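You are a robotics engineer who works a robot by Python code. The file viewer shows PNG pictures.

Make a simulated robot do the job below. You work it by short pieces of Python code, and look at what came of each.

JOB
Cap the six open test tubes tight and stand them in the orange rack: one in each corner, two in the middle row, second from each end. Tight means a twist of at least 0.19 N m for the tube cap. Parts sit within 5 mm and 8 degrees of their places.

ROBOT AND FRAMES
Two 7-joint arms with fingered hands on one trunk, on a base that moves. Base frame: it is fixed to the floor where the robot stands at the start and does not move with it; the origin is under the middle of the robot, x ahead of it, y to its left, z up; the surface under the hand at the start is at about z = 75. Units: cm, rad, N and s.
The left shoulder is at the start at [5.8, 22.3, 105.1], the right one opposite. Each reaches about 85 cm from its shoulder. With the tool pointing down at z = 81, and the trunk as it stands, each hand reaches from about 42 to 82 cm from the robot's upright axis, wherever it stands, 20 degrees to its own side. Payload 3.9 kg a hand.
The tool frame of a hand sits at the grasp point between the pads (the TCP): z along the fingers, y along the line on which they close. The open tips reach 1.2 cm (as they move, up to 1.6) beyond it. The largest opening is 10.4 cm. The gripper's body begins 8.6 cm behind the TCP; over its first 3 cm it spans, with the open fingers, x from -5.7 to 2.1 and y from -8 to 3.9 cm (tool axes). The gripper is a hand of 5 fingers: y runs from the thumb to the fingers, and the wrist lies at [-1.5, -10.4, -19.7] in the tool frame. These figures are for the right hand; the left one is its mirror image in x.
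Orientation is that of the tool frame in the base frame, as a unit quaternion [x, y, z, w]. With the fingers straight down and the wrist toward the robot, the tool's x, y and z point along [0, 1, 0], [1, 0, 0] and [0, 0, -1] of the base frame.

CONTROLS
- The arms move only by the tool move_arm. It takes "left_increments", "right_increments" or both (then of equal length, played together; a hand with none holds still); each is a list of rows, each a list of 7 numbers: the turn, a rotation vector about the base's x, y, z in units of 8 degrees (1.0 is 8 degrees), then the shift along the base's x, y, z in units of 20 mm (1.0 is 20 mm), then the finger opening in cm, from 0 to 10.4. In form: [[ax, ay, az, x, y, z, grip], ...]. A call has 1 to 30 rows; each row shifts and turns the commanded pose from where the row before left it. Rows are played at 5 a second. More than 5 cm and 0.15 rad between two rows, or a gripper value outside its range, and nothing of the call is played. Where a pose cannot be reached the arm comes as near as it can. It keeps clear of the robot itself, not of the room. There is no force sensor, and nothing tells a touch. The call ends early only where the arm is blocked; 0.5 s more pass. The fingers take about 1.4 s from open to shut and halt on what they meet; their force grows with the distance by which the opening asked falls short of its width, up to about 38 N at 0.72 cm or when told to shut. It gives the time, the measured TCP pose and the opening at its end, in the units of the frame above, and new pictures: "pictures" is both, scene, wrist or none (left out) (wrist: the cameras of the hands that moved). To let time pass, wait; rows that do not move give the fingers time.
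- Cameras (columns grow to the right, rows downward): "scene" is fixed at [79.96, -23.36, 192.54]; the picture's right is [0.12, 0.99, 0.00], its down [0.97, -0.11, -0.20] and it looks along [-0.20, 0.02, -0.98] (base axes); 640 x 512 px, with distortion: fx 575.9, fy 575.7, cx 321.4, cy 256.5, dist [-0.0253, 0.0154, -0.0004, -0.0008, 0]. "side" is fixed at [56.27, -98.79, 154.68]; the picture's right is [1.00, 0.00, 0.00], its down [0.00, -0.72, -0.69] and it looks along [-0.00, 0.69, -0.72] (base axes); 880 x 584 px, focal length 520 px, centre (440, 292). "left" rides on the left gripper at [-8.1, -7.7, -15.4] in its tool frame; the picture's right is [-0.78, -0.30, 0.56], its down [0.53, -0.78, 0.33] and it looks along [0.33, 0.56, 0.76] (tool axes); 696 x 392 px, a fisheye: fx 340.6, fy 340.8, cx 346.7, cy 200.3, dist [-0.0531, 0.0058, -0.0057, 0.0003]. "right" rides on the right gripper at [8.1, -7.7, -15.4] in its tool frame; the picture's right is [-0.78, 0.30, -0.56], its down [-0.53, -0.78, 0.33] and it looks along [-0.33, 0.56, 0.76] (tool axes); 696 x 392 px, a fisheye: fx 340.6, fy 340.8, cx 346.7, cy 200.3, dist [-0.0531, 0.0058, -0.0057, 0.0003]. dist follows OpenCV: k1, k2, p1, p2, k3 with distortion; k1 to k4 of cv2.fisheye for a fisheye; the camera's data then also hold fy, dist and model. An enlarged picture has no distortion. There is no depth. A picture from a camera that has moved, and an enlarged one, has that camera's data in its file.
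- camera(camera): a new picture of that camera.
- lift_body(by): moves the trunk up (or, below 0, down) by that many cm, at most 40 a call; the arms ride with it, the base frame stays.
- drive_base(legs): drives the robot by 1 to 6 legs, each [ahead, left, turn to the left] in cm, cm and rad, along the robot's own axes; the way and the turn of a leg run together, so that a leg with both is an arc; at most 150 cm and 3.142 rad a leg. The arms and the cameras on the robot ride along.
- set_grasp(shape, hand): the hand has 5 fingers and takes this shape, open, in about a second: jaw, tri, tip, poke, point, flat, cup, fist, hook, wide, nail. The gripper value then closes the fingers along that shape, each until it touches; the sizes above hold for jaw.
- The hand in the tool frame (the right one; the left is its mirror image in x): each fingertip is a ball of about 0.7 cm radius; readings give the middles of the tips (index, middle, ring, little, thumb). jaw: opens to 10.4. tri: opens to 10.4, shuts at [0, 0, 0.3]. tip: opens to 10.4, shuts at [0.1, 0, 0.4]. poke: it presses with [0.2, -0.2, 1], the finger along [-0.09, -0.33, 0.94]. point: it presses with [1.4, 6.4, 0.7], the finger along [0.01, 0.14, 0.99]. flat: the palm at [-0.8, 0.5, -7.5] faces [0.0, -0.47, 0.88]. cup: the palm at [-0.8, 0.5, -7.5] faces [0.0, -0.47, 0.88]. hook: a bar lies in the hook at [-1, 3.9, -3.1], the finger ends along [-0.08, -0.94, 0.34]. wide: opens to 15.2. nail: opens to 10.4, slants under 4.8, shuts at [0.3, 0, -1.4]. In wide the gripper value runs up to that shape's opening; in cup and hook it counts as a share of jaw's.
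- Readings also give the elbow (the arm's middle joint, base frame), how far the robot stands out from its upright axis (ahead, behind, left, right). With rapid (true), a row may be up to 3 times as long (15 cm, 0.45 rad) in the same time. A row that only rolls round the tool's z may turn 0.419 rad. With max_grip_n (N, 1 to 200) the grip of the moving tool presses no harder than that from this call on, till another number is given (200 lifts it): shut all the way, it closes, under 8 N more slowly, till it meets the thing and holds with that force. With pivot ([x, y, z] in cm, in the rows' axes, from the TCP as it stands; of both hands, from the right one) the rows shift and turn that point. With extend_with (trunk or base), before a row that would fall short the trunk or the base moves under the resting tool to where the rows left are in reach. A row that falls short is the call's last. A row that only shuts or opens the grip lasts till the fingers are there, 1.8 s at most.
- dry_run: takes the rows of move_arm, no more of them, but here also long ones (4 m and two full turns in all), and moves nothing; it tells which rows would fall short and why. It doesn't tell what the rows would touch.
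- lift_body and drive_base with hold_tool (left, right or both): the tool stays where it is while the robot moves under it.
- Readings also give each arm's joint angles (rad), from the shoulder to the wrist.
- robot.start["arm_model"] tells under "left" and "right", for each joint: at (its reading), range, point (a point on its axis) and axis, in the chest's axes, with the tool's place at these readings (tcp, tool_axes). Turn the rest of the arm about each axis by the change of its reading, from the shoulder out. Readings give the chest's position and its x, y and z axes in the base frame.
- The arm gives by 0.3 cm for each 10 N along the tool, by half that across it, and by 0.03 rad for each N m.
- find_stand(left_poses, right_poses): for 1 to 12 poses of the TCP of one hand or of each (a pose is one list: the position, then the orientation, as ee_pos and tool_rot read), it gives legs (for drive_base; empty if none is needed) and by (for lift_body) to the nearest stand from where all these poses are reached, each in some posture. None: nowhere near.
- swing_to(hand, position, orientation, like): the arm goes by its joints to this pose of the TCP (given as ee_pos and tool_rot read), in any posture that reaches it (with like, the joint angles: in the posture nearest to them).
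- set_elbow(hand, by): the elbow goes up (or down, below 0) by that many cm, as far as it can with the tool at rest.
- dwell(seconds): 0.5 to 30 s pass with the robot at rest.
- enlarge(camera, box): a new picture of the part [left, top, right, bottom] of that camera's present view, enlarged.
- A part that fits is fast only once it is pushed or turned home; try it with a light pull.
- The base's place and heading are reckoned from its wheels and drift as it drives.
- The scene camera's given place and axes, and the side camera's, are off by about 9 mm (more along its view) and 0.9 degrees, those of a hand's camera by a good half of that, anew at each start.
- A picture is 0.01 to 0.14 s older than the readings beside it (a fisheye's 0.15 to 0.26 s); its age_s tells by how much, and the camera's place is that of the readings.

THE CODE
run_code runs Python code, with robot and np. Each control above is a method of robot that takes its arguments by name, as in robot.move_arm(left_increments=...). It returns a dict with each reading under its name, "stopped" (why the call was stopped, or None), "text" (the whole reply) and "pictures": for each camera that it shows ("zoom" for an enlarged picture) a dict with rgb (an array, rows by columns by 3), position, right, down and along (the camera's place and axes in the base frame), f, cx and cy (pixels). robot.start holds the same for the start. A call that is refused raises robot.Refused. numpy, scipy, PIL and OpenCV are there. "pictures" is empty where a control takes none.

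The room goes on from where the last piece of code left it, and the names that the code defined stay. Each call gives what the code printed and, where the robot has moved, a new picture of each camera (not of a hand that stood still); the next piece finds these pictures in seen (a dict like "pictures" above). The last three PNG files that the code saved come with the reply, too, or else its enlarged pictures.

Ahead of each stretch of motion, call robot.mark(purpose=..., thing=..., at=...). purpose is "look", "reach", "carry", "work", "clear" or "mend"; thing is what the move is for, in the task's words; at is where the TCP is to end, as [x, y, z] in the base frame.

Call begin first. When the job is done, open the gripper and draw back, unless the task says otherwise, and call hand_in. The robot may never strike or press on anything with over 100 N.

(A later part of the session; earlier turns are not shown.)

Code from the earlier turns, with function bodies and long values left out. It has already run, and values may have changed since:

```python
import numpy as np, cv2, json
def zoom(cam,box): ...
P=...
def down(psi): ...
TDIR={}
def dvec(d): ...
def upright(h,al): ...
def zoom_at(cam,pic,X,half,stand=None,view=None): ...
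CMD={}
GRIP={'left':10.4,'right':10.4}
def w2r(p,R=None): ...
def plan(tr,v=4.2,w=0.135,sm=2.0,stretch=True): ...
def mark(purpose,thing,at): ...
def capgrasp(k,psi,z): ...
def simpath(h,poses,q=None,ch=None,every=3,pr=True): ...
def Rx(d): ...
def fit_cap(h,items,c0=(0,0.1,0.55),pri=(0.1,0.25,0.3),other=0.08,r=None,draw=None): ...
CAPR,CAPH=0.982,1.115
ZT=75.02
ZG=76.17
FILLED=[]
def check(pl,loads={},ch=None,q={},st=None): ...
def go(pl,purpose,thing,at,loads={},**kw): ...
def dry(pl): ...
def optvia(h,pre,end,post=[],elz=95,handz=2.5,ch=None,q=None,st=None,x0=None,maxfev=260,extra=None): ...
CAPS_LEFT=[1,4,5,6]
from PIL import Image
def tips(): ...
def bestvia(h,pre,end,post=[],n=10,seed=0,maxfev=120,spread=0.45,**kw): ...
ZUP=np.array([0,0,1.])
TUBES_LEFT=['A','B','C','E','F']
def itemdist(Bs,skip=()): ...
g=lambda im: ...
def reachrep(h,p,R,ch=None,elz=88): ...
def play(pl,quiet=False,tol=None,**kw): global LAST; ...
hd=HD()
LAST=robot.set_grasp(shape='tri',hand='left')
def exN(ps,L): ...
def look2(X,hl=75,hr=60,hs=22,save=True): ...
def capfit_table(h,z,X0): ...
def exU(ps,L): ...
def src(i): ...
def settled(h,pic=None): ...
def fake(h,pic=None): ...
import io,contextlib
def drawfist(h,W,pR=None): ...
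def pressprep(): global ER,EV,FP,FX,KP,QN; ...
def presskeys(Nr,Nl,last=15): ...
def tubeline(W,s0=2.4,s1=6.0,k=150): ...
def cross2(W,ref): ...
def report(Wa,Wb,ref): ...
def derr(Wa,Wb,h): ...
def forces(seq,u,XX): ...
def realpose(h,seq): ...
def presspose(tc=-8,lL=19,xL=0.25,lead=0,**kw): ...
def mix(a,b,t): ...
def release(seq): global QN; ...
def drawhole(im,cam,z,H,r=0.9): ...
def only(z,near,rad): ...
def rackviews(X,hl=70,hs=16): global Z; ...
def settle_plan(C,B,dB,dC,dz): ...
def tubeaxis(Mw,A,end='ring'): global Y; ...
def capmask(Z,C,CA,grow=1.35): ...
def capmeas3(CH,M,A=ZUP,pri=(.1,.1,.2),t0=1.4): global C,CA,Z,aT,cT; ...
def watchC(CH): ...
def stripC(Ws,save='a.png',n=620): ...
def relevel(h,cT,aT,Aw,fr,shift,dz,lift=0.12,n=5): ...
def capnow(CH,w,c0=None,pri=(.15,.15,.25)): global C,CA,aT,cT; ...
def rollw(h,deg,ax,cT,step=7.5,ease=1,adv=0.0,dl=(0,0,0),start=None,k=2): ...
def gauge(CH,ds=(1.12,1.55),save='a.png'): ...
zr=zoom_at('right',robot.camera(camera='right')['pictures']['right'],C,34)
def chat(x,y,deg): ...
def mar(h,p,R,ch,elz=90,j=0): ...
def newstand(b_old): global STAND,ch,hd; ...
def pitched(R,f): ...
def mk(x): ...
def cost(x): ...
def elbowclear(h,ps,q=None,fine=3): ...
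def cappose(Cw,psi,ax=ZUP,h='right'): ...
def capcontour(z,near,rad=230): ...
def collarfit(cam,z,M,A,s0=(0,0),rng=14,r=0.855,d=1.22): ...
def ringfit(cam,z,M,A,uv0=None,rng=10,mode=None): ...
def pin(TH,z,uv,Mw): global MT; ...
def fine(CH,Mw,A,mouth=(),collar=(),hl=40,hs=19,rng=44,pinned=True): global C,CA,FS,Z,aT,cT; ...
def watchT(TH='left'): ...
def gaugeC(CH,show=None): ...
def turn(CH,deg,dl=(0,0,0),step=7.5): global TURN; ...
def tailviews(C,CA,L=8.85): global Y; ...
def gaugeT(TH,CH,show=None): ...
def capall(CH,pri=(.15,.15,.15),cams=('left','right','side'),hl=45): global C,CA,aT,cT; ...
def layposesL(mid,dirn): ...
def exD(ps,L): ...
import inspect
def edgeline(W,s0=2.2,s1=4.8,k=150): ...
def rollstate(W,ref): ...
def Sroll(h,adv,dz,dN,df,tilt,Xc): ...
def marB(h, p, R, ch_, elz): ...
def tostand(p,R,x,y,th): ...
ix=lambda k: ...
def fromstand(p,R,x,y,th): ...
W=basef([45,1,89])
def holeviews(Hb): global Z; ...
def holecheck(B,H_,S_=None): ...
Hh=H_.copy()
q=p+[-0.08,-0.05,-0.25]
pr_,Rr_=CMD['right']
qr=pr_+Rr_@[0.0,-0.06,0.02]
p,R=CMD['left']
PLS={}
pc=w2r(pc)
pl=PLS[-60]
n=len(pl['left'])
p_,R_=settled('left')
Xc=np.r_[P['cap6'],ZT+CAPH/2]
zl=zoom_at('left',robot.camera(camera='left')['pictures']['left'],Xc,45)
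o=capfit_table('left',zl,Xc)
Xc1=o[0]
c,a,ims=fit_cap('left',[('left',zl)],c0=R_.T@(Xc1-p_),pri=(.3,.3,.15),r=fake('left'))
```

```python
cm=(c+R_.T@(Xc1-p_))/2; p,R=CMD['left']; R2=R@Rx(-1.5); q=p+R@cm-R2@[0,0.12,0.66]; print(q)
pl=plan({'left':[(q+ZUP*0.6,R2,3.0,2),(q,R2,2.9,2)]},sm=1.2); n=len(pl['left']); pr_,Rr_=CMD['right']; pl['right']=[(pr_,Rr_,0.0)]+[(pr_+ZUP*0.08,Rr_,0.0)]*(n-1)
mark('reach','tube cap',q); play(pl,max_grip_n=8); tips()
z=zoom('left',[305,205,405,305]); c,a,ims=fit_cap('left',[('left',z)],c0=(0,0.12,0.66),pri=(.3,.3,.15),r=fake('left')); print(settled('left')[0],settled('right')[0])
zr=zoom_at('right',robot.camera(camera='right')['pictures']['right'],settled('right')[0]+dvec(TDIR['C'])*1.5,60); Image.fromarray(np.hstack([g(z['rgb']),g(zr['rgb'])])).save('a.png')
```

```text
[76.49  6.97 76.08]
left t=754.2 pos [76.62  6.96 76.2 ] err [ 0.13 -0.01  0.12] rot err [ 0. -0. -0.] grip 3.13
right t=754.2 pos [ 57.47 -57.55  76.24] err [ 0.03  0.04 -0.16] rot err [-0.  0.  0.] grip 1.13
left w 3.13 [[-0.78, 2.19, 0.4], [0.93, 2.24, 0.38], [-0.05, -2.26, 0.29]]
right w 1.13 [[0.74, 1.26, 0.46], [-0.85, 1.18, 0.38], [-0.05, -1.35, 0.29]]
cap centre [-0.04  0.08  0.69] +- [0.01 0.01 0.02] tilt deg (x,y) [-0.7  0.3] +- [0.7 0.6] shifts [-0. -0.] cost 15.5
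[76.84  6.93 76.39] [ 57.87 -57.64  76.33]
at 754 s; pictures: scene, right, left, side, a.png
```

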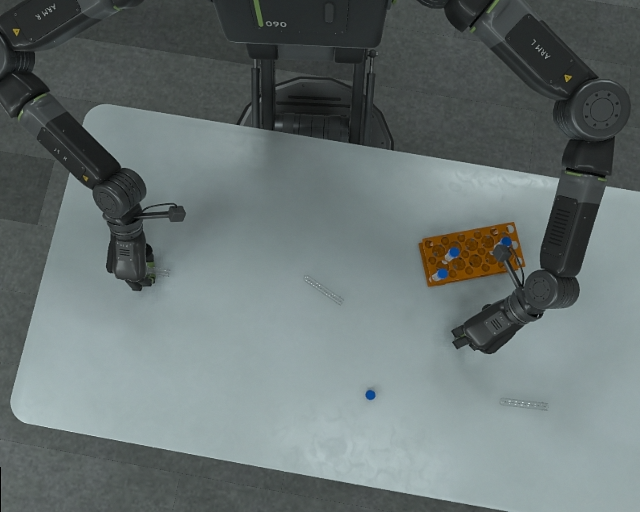

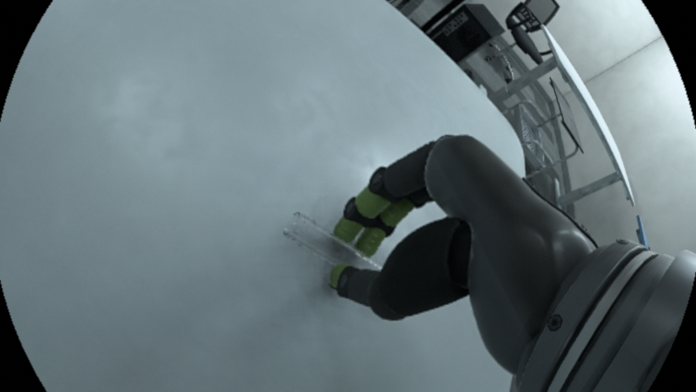

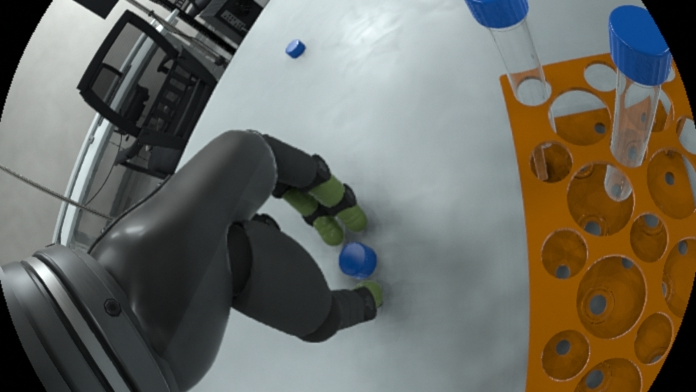

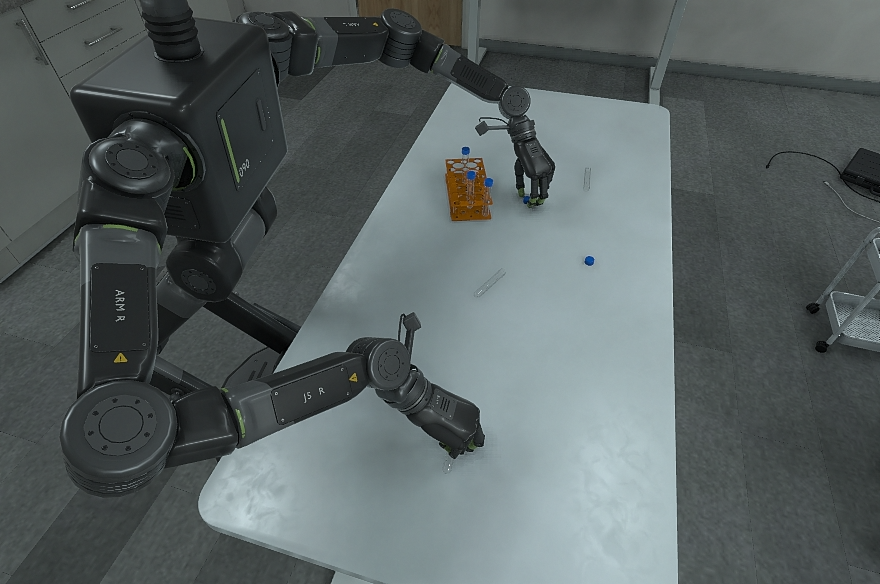

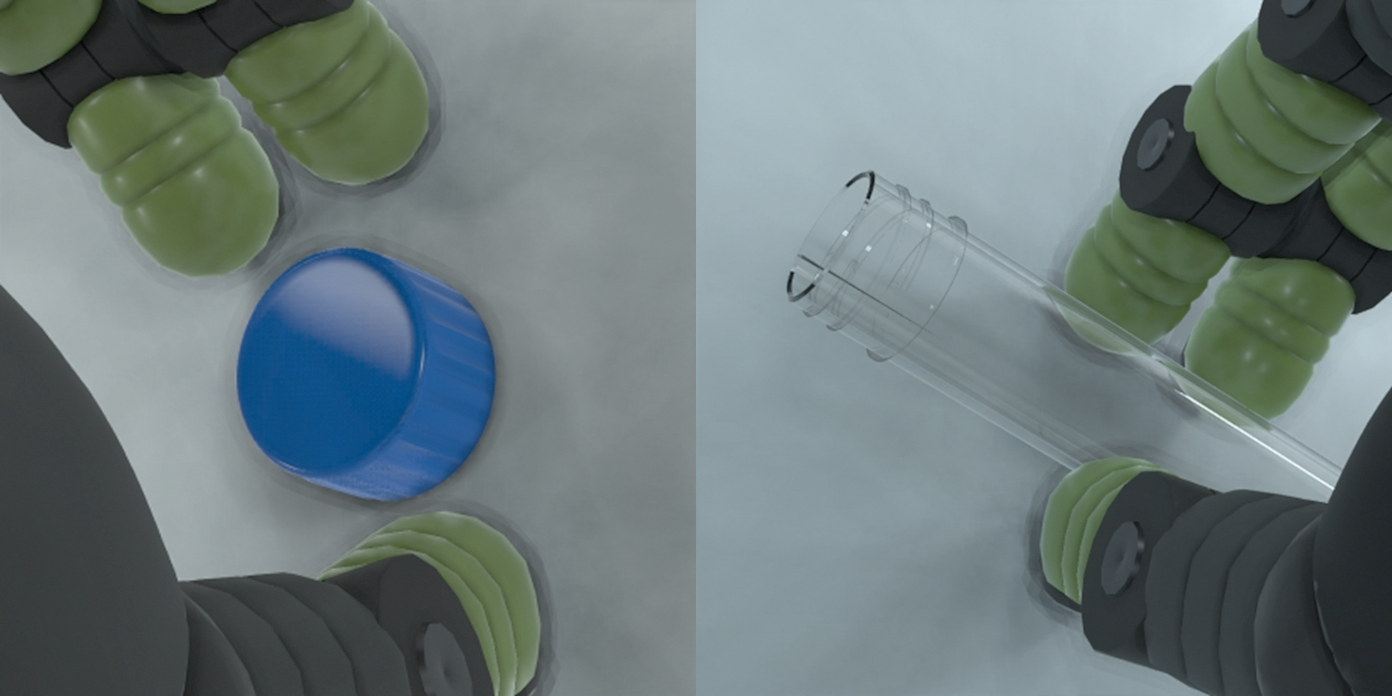

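```python
p,R=CMD['left']; q=p+R@[-0.03,-0.02,0]; mark('reach','tube cap',q); play({'left':[(p,R,GRIP['left']),(q,R,GRIP['left']),(q,R,0.0)]},max_grip_n=5); tips()
z=zoom('left',[305,205,405,305]); c,a,ims=fit_cap('left',[('left',z)],c0=(0,0.12,0.66),pri=(.3,.3,.15),r=fake('left')); Image.fromarray(g(z['rgb'])).save('a.png')
pl_,Rl_=CMD['left']; pr_,Rr_=CMD['right']
RU=upright('right',hd+75); TG=np.array([0,-0.15,0.42]); pU=W-RU@TG; RL=down(hd+10); CF=c.copy(); pLh=W+ZUP*(4.0+2.36)-RL@CF
LOADR={'right':((4.0,-.15,.42),(-5,-.15,.42))}
wr=bestvia('right',[(pr_+ZUP*0.5,Rr_,0.0,2),(pr_+ZUP*3.0,Rr_,0.0,2)],(pU,RU,0.0),n=6,elz=92,extra=exU)
wl=[(pl_+ZUP*0.15,Rl_,0.0,1),(pl_+ZUP*0.8,Rl_,0.0,1.5),(pl_+ZUP*4,Rl_,0.0,2),(np.r_[72,-8,94.0],down(-40),0.0,7),(pLh+ZUP*3+(pl_-pLh)*[0.15,0.15,0],RL,0.0,7),(pLh,RL,0.0,4)]
pl=plan({'right':wr,'left':wl},sm=2); Bs=check(pl,loads=LOADR); itemdist(Bs,skip=('C',6)); d=dry(pl); L=simpath('right',pl['right'],every=4); L=simpath('left',pl['left'],every=4)
```

```text
left t=755.7 pos [76.44  6.89 76.28] err [-0.01 -0.08  0.2 ] rot err [ 0.01 -0.   -0.  ] grip 1.31
left w 1.31 [[-0.81, 1.02, 0.44], [0.82, 1.23, 0.45], [0.01, -1.76, 0.29]]
right w 1.10 [[0.74, 1.26, 0.46], [-0.86, 1.18, 0.39], [-0.05, -1.35, 0.29]]
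cap centre [ 0.09 -0.19  0.73] +- [0.01 0.01 0.02] tilt deg (x,y) [-2.  -1.9] +- [1.1 1.4] shifts [0. 0.] cost 2.7
[1.2, 1.3, 1.3, 1.5, 1.9, 5.0]
right via [ 0.02  0.08 -0.08 -0.07 -0.09 -0.16] cost 1.09
left: arm-table 16.0 hand-table -0.1 rack 5.1(row 0) joint margin 0.50(j4) maxdq 0.24 ikerr 0.000 end q [ 1.93  0.28 -1.84  1.95  1.14 -1.48  1.9 ] elbow [ 54.   4. 123.]
right: arm-table 4.7 hand-table -0.0 rack 24.6(row 25) joint margin 0.33(j7) maxdq 0.12 ikerr 0.000 end q [ 0.23  0.54 -0.77  1.95 -0.6  -0.2   2.67] elbow [ 18. -59.  87.]
left-right clearance [33.6 33.6 33.6 33.6 33.6 33.6 33.6 33.6 33.6 33.6 33.6 33.6 33.6 30.6 27.4 24.3 21.6 19.4 16.9 13.9 11.1  8.2  5.4  2.9  1.5  1.2]
left to loose parts 10.8 (row 0)
right to loose parts 6.9 (row 24)
rows 25 | every row is in reach
right 0 [ 1.04  1.13 -1.47  1.92  0.52 -0.93  1.24] el [ 23. -73. 106.] err 0.000 dq 0.00
right 4 [ 1.05  1.14 -1.46  1.93  0.53 -0.94  1.23] el [ 23. -73. 106.] err 0.000 dq 0.01
right 8 [ 1.06  1.17 -1.43  2.01  0.55 -0.93  1.31] el [ 22. -73. 107.] err 0.000 dq 0.07
right 12 [ 0.89  1.14 -1.33  2.12  0.28 -0.81  1.76] el [ 22. -73. 105.] err 0.000 dq 0.12
right 16 [ 0.67  1.02 -1.19  2.15 -0.09 -0.72  2.2 ] el [ 22. -71. 100.] err 0.000 dq 0.09
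right 20 [ 0.46  0.85 -1.01  2.08 -0.35 -0.48  2.5 ] el [ 21. -67.  94.] err 0.000 dq 0.07
right 24 [ 0.24  0.57 -0.79  1.96 -0.59 -0.22  2.67] el [ 19. -60.  87.] err 0.000 dq 0.06
right 25 [ 0.23  0.54 -0.77  1.95 -0.6  -0.2   2.67] el [ 18. -59.  87.] err 0.000 dq 0.02
left 0 [ 1.29  0.95 -1.65  1.09  2.22 -0.75 -1.13] el [ 45.  24. 108.] err 0.000 dq 0.01
left 4 [ 1.33  0.97 -1.66  1.13  2.2  -0.76 -1.1 ] el [ 45.  24. 108.] err 0.000 dq 0.02
left 8 [ 1.57  1.04 -1.81  1.45  1.92 -0.68 -0.55] el [ 44.  26. 113.] err 0.000 dq 0.21
left 12 [ 1.83  0.96 -1.92  1.74  1.5  -0.74  0.26] el [ 46.  24. 118.] err 0.000 dq 0.18
left 16 [ 1.94  0.78 -1.9   1.97  1.14 -1.04  1.14] el [ 49.  19. 121.] err 0.000 dq 0.20
left 20 [ 1.98  0.46 -1.84  2.    1.17 -1.43  1.74] el [ 52.  10. 124.] err 0.000 dq 0.11
left 24 [ 1.93  0.3  -1.84  1.96  1.15 -1.48  1.89] el [ 53.   4. 124.] err 0.000 dq 0.03
left 25 [ 1.93  0.28 -1.84  1.95  1.14 -1.48  1.9 ] el [ 54.   4. 123.] err 0.000 dq 0.01
at 756 s; pictures: scene, left, side, a.png
```

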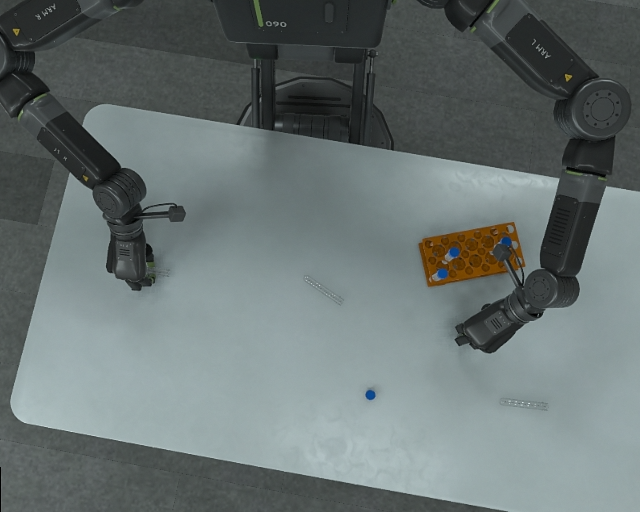

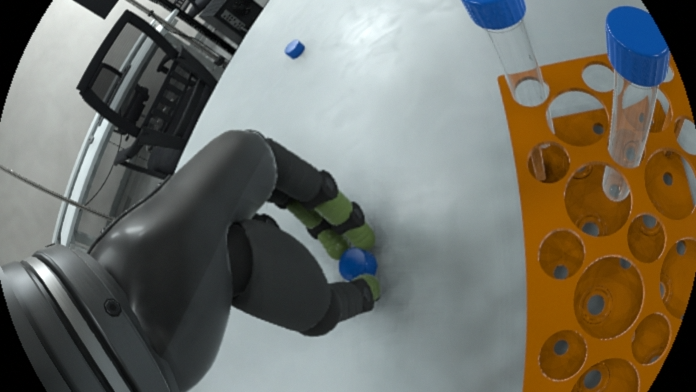

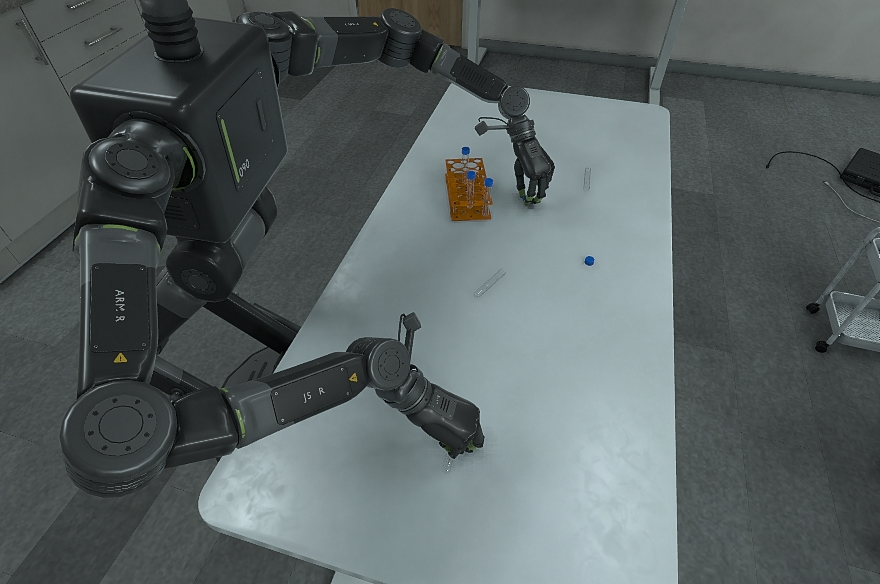

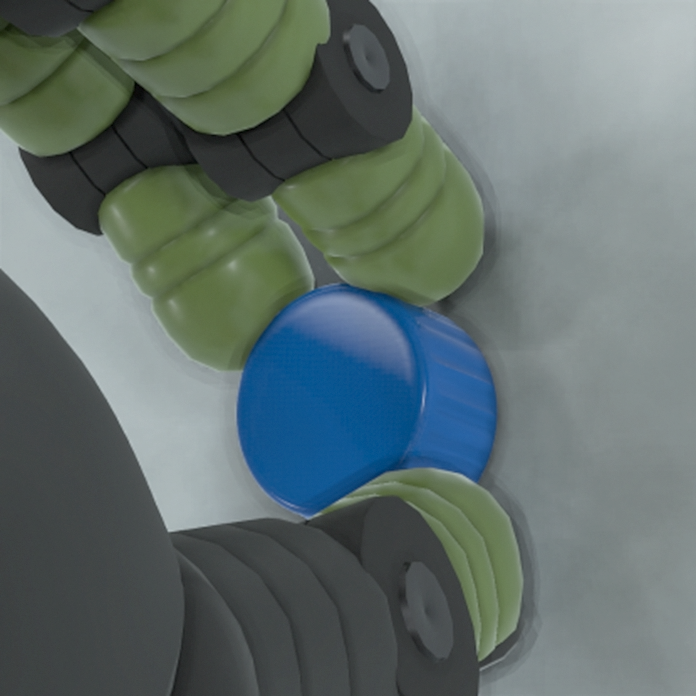

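```python
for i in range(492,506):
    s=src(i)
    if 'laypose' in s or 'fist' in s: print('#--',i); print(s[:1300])
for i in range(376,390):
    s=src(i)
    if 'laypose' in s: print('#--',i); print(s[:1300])
for al in(75,85,95,105): print(al,reachrep('right',W-upright('right',hd+al)@TG,upright('right',hd+al),elz=88))
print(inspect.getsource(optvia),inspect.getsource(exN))
```

```text
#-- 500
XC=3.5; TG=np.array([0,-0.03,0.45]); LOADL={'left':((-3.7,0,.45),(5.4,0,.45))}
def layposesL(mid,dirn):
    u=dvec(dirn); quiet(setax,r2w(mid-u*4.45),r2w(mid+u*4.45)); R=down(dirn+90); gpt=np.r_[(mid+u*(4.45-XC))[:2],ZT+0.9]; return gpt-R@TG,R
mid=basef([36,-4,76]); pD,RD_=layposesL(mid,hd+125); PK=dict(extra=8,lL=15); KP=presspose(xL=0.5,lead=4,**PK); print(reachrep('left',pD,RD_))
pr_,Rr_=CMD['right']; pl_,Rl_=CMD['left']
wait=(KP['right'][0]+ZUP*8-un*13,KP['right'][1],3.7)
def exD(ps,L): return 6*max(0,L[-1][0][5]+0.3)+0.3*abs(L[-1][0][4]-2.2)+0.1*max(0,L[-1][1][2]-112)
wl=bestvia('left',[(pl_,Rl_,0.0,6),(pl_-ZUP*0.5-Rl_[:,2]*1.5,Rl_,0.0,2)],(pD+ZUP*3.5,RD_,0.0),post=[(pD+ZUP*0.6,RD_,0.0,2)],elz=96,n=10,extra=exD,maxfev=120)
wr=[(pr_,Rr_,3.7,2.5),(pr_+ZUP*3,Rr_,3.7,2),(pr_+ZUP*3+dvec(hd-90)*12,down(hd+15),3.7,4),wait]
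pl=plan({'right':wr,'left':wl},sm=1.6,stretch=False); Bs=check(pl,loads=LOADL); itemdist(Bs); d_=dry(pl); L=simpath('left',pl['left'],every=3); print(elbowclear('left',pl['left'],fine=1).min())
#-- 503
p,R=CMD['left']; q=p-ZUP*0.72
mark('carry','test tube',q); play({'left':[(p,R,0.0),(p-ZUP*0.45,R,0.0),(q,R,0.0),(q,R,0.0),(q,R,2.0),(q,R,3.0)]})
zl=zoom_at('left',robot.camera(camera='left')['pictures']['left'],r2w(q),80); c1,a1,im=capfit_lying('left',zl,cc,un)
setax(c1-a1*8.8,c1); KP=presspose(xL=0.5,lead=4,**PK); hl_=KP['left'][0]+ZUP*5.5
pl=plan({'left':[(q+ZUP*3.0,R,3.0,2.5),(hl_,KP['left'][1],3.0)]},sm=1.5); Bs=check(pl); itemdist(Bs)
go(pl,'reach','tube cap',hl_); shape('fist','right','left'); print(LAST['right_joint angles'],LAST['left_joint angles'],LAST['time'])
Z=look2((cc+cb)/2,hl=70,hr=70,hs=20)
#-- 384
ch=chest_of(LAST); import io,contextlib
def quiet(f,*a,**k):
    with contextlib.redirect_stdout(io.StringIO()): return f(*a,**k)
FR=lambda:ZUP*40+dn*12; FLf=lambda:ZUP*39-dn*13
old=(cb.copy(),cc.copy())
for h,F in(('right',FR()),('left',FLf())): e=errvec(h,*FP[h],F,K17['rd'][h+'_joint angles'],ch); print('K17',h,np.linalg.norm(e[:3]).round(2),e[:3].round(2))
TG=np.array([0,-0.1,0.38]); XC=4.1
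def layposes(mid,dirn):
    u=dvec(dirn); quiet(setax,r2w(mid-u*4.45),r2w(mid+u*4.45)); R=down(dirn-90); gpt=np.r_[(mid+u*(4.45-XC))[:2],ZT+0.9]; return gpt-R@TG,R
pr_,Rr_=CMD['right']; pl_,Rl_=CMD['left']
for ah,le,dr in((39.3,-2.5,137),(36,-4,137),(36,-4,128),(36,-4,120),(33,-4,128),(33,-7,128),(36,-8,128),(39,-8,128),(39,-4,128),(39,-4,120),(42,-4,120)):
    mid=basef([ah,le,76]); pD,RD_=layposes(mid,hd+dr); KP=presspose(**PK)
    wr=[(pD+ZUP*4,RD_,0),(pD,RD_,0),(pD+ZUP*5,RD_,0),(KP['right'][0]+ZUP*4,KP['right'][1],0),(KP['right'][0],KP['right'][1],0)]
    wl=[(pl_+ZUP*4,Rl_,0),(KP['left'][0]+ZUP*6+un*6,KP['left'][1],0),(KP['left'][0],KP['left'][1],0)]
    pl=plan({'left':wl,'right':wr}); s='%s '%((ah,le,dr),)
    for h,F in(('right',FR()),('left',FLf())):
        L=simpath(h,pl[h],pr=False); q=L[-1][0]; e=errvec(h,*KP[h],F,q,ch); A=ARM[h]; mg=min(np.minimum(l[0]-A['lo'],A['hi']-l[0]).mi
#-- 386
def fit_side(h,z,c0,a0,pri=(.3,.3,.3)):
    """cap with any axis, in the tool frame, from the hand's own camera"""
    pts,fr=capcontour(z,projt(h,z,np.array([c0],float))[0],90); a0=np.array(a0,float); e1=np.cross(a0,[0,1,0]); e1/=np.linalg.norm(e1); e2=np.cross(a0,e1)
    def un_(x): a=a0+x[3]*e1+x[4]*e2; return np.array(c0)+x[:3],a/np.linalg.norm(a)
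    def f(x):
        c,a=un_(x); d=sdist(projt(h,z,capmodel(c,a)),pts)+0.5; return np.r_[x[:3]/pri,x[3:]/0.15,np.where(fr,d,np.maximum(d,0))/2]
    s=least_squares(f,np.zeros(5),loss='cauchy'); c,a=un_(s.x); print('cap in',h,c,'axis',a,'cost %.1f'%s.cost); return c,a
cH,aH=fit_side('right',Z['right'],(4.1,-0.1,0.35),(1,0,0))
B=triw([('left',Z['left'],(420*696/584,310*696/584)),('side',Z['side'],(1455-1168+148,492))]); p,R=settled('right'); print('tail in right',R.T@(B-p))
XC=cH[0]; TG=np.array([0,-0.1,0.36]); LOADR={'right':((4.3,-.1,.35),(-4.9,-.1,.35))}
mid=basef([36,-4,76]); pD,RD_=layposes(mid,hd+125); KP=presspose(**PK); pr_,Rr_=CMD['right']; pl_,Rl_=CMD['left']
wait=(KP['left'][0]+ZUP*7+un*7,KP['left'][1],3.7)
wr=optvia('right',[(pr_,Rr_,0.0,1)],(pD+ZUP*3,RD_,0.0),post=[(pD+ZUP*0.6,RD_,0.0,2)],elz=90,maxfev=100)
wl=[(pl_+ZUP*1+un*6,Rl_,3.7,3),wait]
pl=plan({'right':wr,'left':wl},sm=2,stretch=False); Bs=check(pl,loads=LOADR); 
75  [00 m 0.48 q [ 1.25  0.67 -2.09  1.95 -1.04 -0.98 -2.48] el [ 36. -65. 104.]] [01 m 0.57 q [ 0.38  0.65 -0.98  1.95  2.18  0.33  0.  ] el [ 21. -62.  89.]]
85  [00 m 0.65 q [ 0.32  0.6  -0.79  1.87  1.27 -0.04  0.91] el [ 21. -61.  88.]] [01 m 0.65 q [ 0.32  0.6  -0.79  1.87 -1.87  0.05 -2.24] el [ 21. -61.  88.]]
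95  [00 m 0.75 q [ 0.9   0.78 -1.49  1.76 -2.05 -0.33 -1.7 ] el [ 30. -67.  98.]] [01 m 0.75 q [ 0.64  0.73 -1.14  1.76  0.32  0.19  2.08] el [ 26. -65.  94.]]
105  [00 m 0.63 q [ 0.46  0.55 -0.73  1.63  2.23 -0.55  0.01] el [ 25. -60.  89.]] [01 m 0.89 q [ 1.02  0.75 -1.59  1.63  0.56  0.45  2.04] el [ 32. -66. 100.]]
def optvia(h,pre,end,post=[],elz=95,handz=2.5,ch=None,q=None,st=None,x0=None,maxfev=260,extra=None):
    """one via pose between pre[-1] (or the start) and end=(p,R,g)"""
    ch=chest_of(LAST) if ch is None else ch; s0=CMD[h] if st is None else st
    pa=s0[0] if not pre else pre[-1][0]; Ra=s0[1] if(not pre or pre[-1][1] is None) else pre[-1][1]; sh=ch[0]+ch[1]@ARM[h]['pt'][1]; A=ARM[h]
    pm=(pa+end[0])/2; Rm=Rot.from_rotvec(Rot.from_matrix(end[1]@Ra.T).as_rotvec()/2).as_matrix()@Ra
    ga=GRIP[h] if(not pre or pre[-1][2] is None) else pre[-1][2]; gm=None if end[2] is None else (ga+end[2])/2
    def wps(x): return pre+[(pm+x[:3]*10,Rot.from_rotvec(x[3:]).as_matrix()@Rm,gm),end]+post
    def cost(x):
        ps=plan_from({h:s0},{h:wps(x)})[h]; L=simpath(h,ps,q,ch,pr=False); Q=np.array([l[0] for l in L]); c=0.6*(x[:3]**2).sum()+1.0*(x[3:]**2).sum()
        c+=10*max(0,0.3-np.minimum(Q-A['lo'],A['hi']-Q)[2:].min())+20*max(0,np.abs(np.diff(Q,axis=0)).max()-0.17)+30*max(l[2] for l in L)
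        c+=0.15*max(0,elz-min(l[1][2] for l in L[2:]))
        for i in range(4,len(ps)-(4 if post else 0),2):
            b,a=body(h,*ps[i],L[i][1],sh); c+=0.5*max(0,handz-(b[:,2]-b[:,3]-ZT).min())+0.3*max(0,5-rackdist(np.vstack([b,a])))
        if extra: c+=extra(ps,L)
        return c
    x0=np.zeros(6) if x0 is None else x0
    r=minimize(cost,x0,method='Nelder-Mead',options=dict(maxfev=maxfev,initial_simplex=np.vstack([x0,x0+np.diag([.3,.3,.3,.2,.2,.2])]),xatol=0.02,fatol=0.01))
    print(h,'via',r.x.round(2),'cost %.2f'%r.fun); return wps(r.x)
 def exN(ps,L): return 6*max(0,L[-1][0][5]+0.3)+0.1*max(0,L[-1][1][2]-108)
at 756 s; pictures: none, as the robot has not moved
```

```python
RU=upright('right',hd+112); pU=W-RU@TG; CF=np.array([0,0.05,0.68]); pLh=W+ZUP*(4.0+2.36)-RL@CF
wr=optvia('right',[(pr_+ZUP*0.5,Rr_,0.0,2),(pr_+ZUP*3.0,Rr_,0.0,2)],(pU,RU,0.0),elz=90,maxfev=120,extra=exN)
wl=[(pl_+ZUP*0.15,Rl_,0.0,1),(pl_+ZUP*0.8,Rl_,0.0,1.5),(pl_+ZUP*4,Rl_,0.0,2),(np.r_[72,-8,94.0],down(-40),0.0,7),(pLh+ZUP*3+(pl_-pLh)*[0.15,0.15,0],RL,0.0,7),(pLh,RL,0.0,4)]
pl=plan({'right':wr,'left':wl},sm=2); Bs=check(pl,loads=LOADR); itemdist(Bs,skip=('C',6)); d=dry(pl); L=simpath('right',pl['right'],every=4)
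# clearance while the left turns through its range
qL=simpath('left',pl['left'],pr=False)[-1][0]; qR=L[-1][0]; p0=pLh-ZUP*2.3
seq=rollw('left',170,ZUP,CF,step=10,start=(p0,RL)); Bs2=check({'left':seq},q={'left':qL,'right':qR},st={'left':(p0,RL),'right':(pU,RU)})
```

```text
right via [-0.  -0.   0.  -0.   0.2 -0. ] cost 0.33
left: arm-table 16.0 hand-table -0.1 rack 5.1(row 0) joint margin 0.49(j4) maxdq 0.24 ikerr 0.000 end q [ 1.93  0.29 -1.84  1.96  1.14 -1.48  1.9 ] elbow [ 54.   4. 123.]
right: arm-table 8.0 hand-table -0.0 rack 24.6(row 25) joint margin 0.44(j5) maxdq 0.13 ikerr 0.000 end q [ 0.59  0.58 -0.86  1.52  2.42 -0.66 -0.1 ] elbow [ 27. -61.  91.]
left-right clearance [33.6 33.6 33.6 33.6 33.6 33.6 33.6 33.6 33.6 33.6 33.6 33.6 33.6 33.  30.2 27.3 23.9 20.5 17.3 14.2 11.2  8.3  5.4  2.9  1.5  1.3]
left to loose parts 10.8 (row 0)
right to loose parts 6.9 (row 24)
rows 25 | every row is in reach
right 0 [ 1.04  1.13 -1.47  1.92  0.52 -0.93  1.24] el [ 23. -73. 106.] err 0.000 dq 0.00
right 4 [ 1.05  1.14 -1.46  1.93  0.54 -0.94  1.23] el [ 23. -73. 106.] err 0.000 dq 0.01
right 8 [ 1.12  1.16 -1.43  1.96  0.74 -0.92  1.16] el [ 23. -73. 108.] err 0.000 dq 0.10
right 12 [ 1.14  1.11 -1.4   1.87  1.23 -0.76  0.97] el [ 25. -73. 107.] err 0.000 dq 0.12
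right 16 [ 1.06  1.02 -1.32  1.76  1.72 -0.64  0.69] el [ 27. -71. 105.] err 0.000 dq 0.11
right 20 [ 0.81  0.86 -1.1   1.67  2.16 -0.55  0.25] el [ 27. -68.  99.] err 0.000 dq 0.11
right 24 [ 0.6   0.59 -0.87  1.53  2.41 -0.65 -0.09] el [ 27. -62.  91.] err 0.000 dq 0.05
right 25 [ 0.59  0.58 -0.86  1.52  2.42 -0.66 -0.1 ] el [ 27. -61.  91.] err 0.000 dq 0.02
left: arm-table 32.4 hand-table 17.6 rack 22.7(row 16) joint margin 0.28(j6) maxdq 0.36 ikerr 0.000 end q [ 1.63  0.17 -1.6   1.09  2.2  -1.72 -1.83] elbow [ 55.  -0. 114.]
left-right clearance [1.9 2.  1.9 1.9 1.9 1.8 1.9 1.9 2.  2.1 2.2 2.3 2.2 2.2 2.1 2.  2.  2.  2. ]
at 756 s; pictures: scene, side
```

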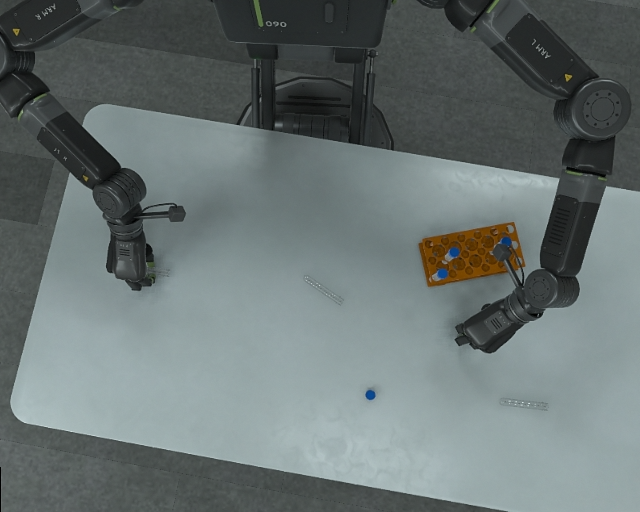

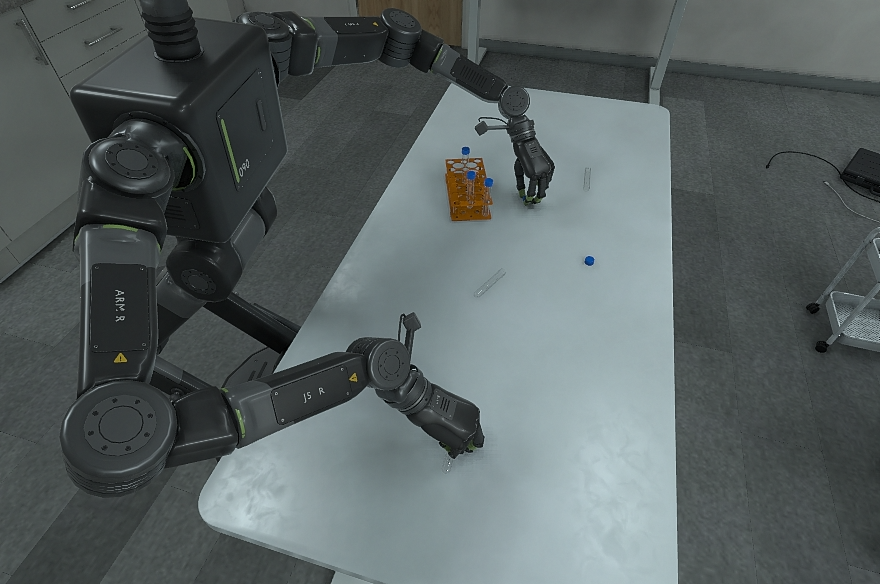

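```python
mark('carry','test tube and its cap',pLh)
play({'left':[(pl_,Rl_,0.0),(pl_+ZUP*0.15,Rl_,0.0),(pl_+ZUP*0.35,Rl_,0.0),(pl_+ZUP*0.7,Rl_,0.0),(pl_+ZUP*1.2,Rl_,0.0)],'right':[(pr_,Rr_,0.0),(pr_+ZUP*0.1,Rr_,0.0),(pr_+ZUP*0.3,Rr_,0.0),(pr_+ZUP*0.7,Rr_,0.0),(pr_+ZUP*1.2,Rr_,0.0)]}); tips()
z=zoom('left',[305,205,405,305]); c,a,ims=fit_cap('left',[('left',z)],c0=(0,0.0,0.68),pri=(.2,.2,.1),r=fake('left'))
zr=zoom_at('right',robot.camera(camera='right')['pictures']['right'],settled('right')[0]+dvec(TDIR['C'])*1.5,60); Image.fromarray(np.hstack([g(z['rgb']),g(zr['rgb'])])).save('a.png')
```

```text
left t=757.0 pos [76.42  7.06 77.37] err [-0.03  0.09  0.09] rot err [ 0. -0. -0.] grip 1.12
right t=757.0 pos [ 57.47 -57.75  77.33] err [ 0.03 -0.16 -0.27] rot err [-0.  0.  0.] grip 1.10
left w 1.12 [[-0.81, 1.02, 0.44], [0.82, 1.23, 0.45], [0.0, -1.63, 0.26]]
right w 1.10 [[0.74, 1.26, 0.46], [-0.86, 1.18, 0.39], [-0.05, -1.35, 0.29]]
cap centre [ 0.12 -0.02  0.73] +- [0.01 0.01 0.03] tilt deg (x,y) [-1.4  0.5] +- [0.9 1.5] shifts [0. 0.] cost 2.1
at 757 s; pictures: scene, right, left, side, a.png
```

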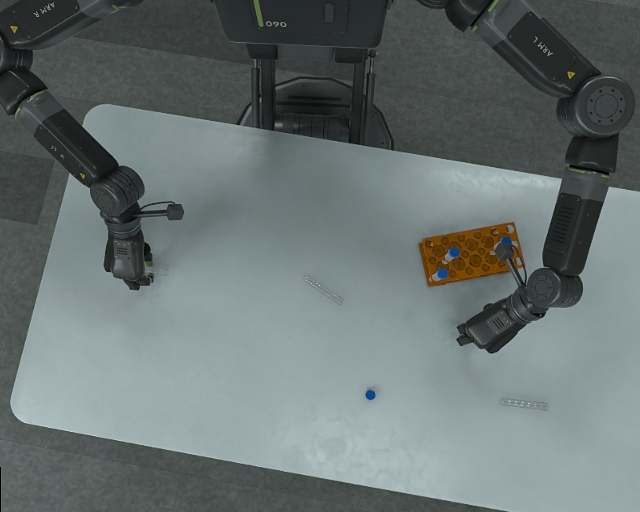

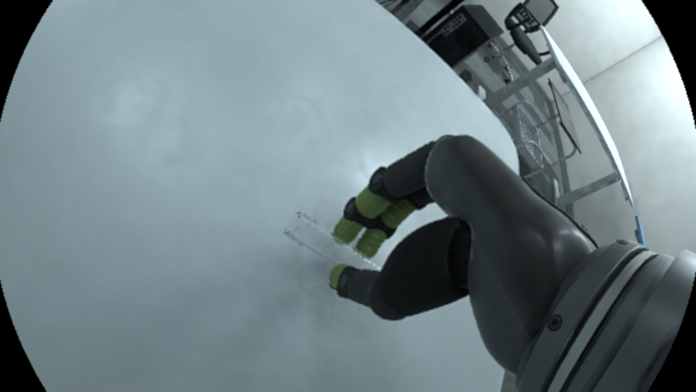

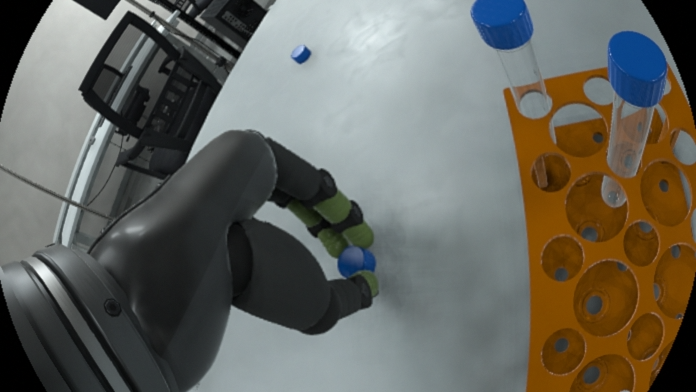

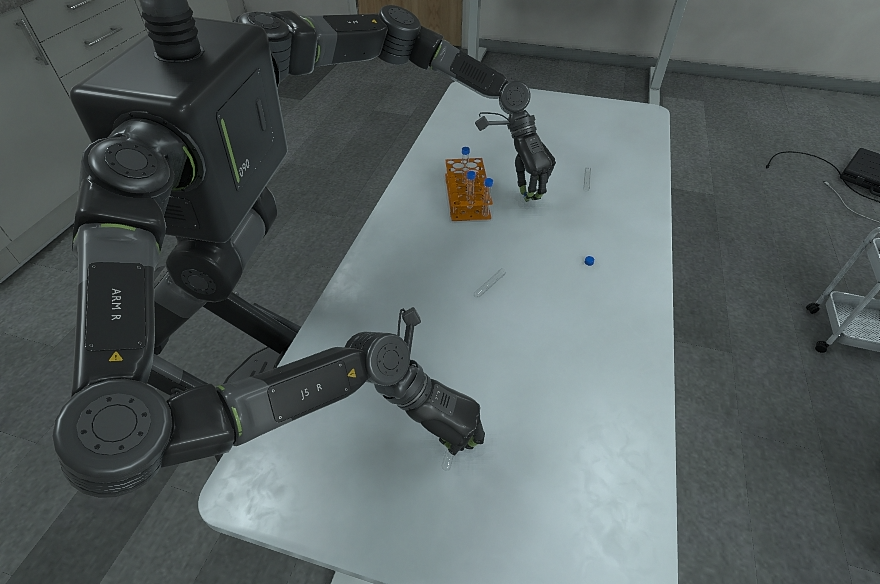

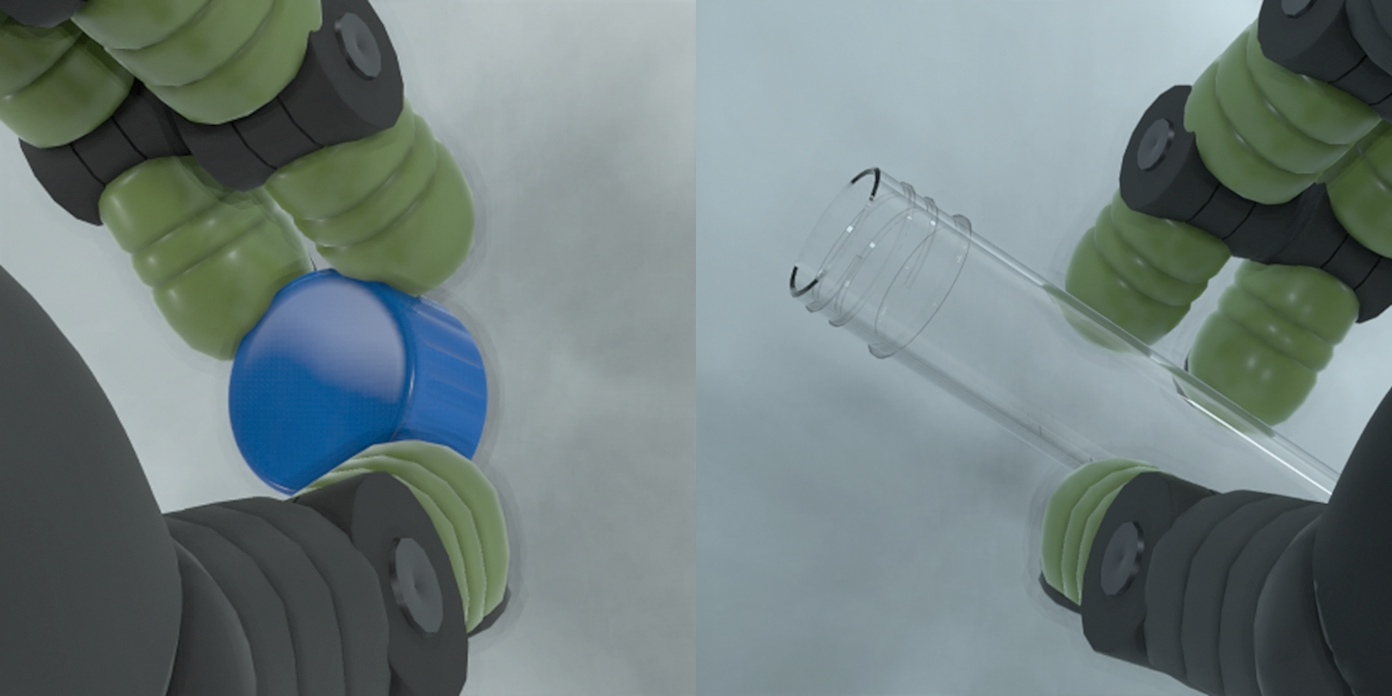

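```python
TUBES_LEFT.remove('C'); CAPS_LEFT.remove(6); CF=c.copy(); cT=c.copy(); aT=a.copy(); pLh=W+ZUP*(4.0+2.3)-RL@CF
pl=plan({'right':wr[1:],'left':wl[2:-1]+[(pLh,RL,0.0,4)]},sm=2); Bs=check(pl,loads=LOADR); itemdist(Bs)
go(pl,'carry','test tube and its cap',pLh); tips(); print(LAST['right_joint angles'],LAST['left_joint angles'])
pr_,Rr_=settled('right'); M=pr_+Rr_@(TG+[4,0,0]); A=Rr_[:,0]; print(M,np.degrees(A[:2]))
Z=look2(M+ZUP*0.8,hl=70,hr=70,hs=16)
```

```text
left: arm-table 17.2 hand-table 1.1 rack 5.7(row 6) joint margin 0.49(j4) maxdq 0.24 ikerr 0.000 end q [ 1.92  0.28 -1.83  1.96  1.14 -1.49  1.9 ] elbow [ 54.   4. 123.]
right: arm-table 8.0 hand-table 1.2 rack 24.6(row 22) joint margin 0.45(j5) maxdq 0.13 ikerr 0.000 end q [ 0.59  0.58 -0.86  1.52  2.41 -0.66 -0.1 ] elbow [ 27. -61.  91.]
left-right clearance [33.6 33.6 33.6 33.6 33.6 33.6 33.6 33.6 33.6 33.6 33.6 30.8 27.9 24.4 21.  17.6 14.5 11.4  8.4  5.5  2.9  1.5  1.2]
left to loose parts 11.4 (row 0)
right to loose parts 6.9 (row 21)
rows 22 | every row is in reach
right t=762.4 pos [ 60.38 -26.53  89.01] err [-0.03  0.13  0.01] rot err [ 0. -0. -0.] grip 1.10
left t=762.4 pos [ 60.22 -26.17  96.15] err [0.03 0.24 0.12] rot err [ 0.  0. -0.] grip 1.23
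left w 1.23 [[-0.81, 1.02, 0.44], [0.91, 1.29, 0.38], [0.12, -1.59, 0.3]]
right w 1.10 [[0.74, 1.26, 0.46], [-0.86, 1.18, 0.39], [-0.05, -1.35, 0.29]]
[0.579, 0.574, -0.841, 1.536, 2.391, -0.66, -0.087] [1.967, 0.284, -1.859, 1.965, 1.173, -1.461, 1.904]
[ 60.41 -26.31  92.87] [-0.15 -0.04]
at 762 s; pictures: scene, right, left, side, a.png, b.png
```

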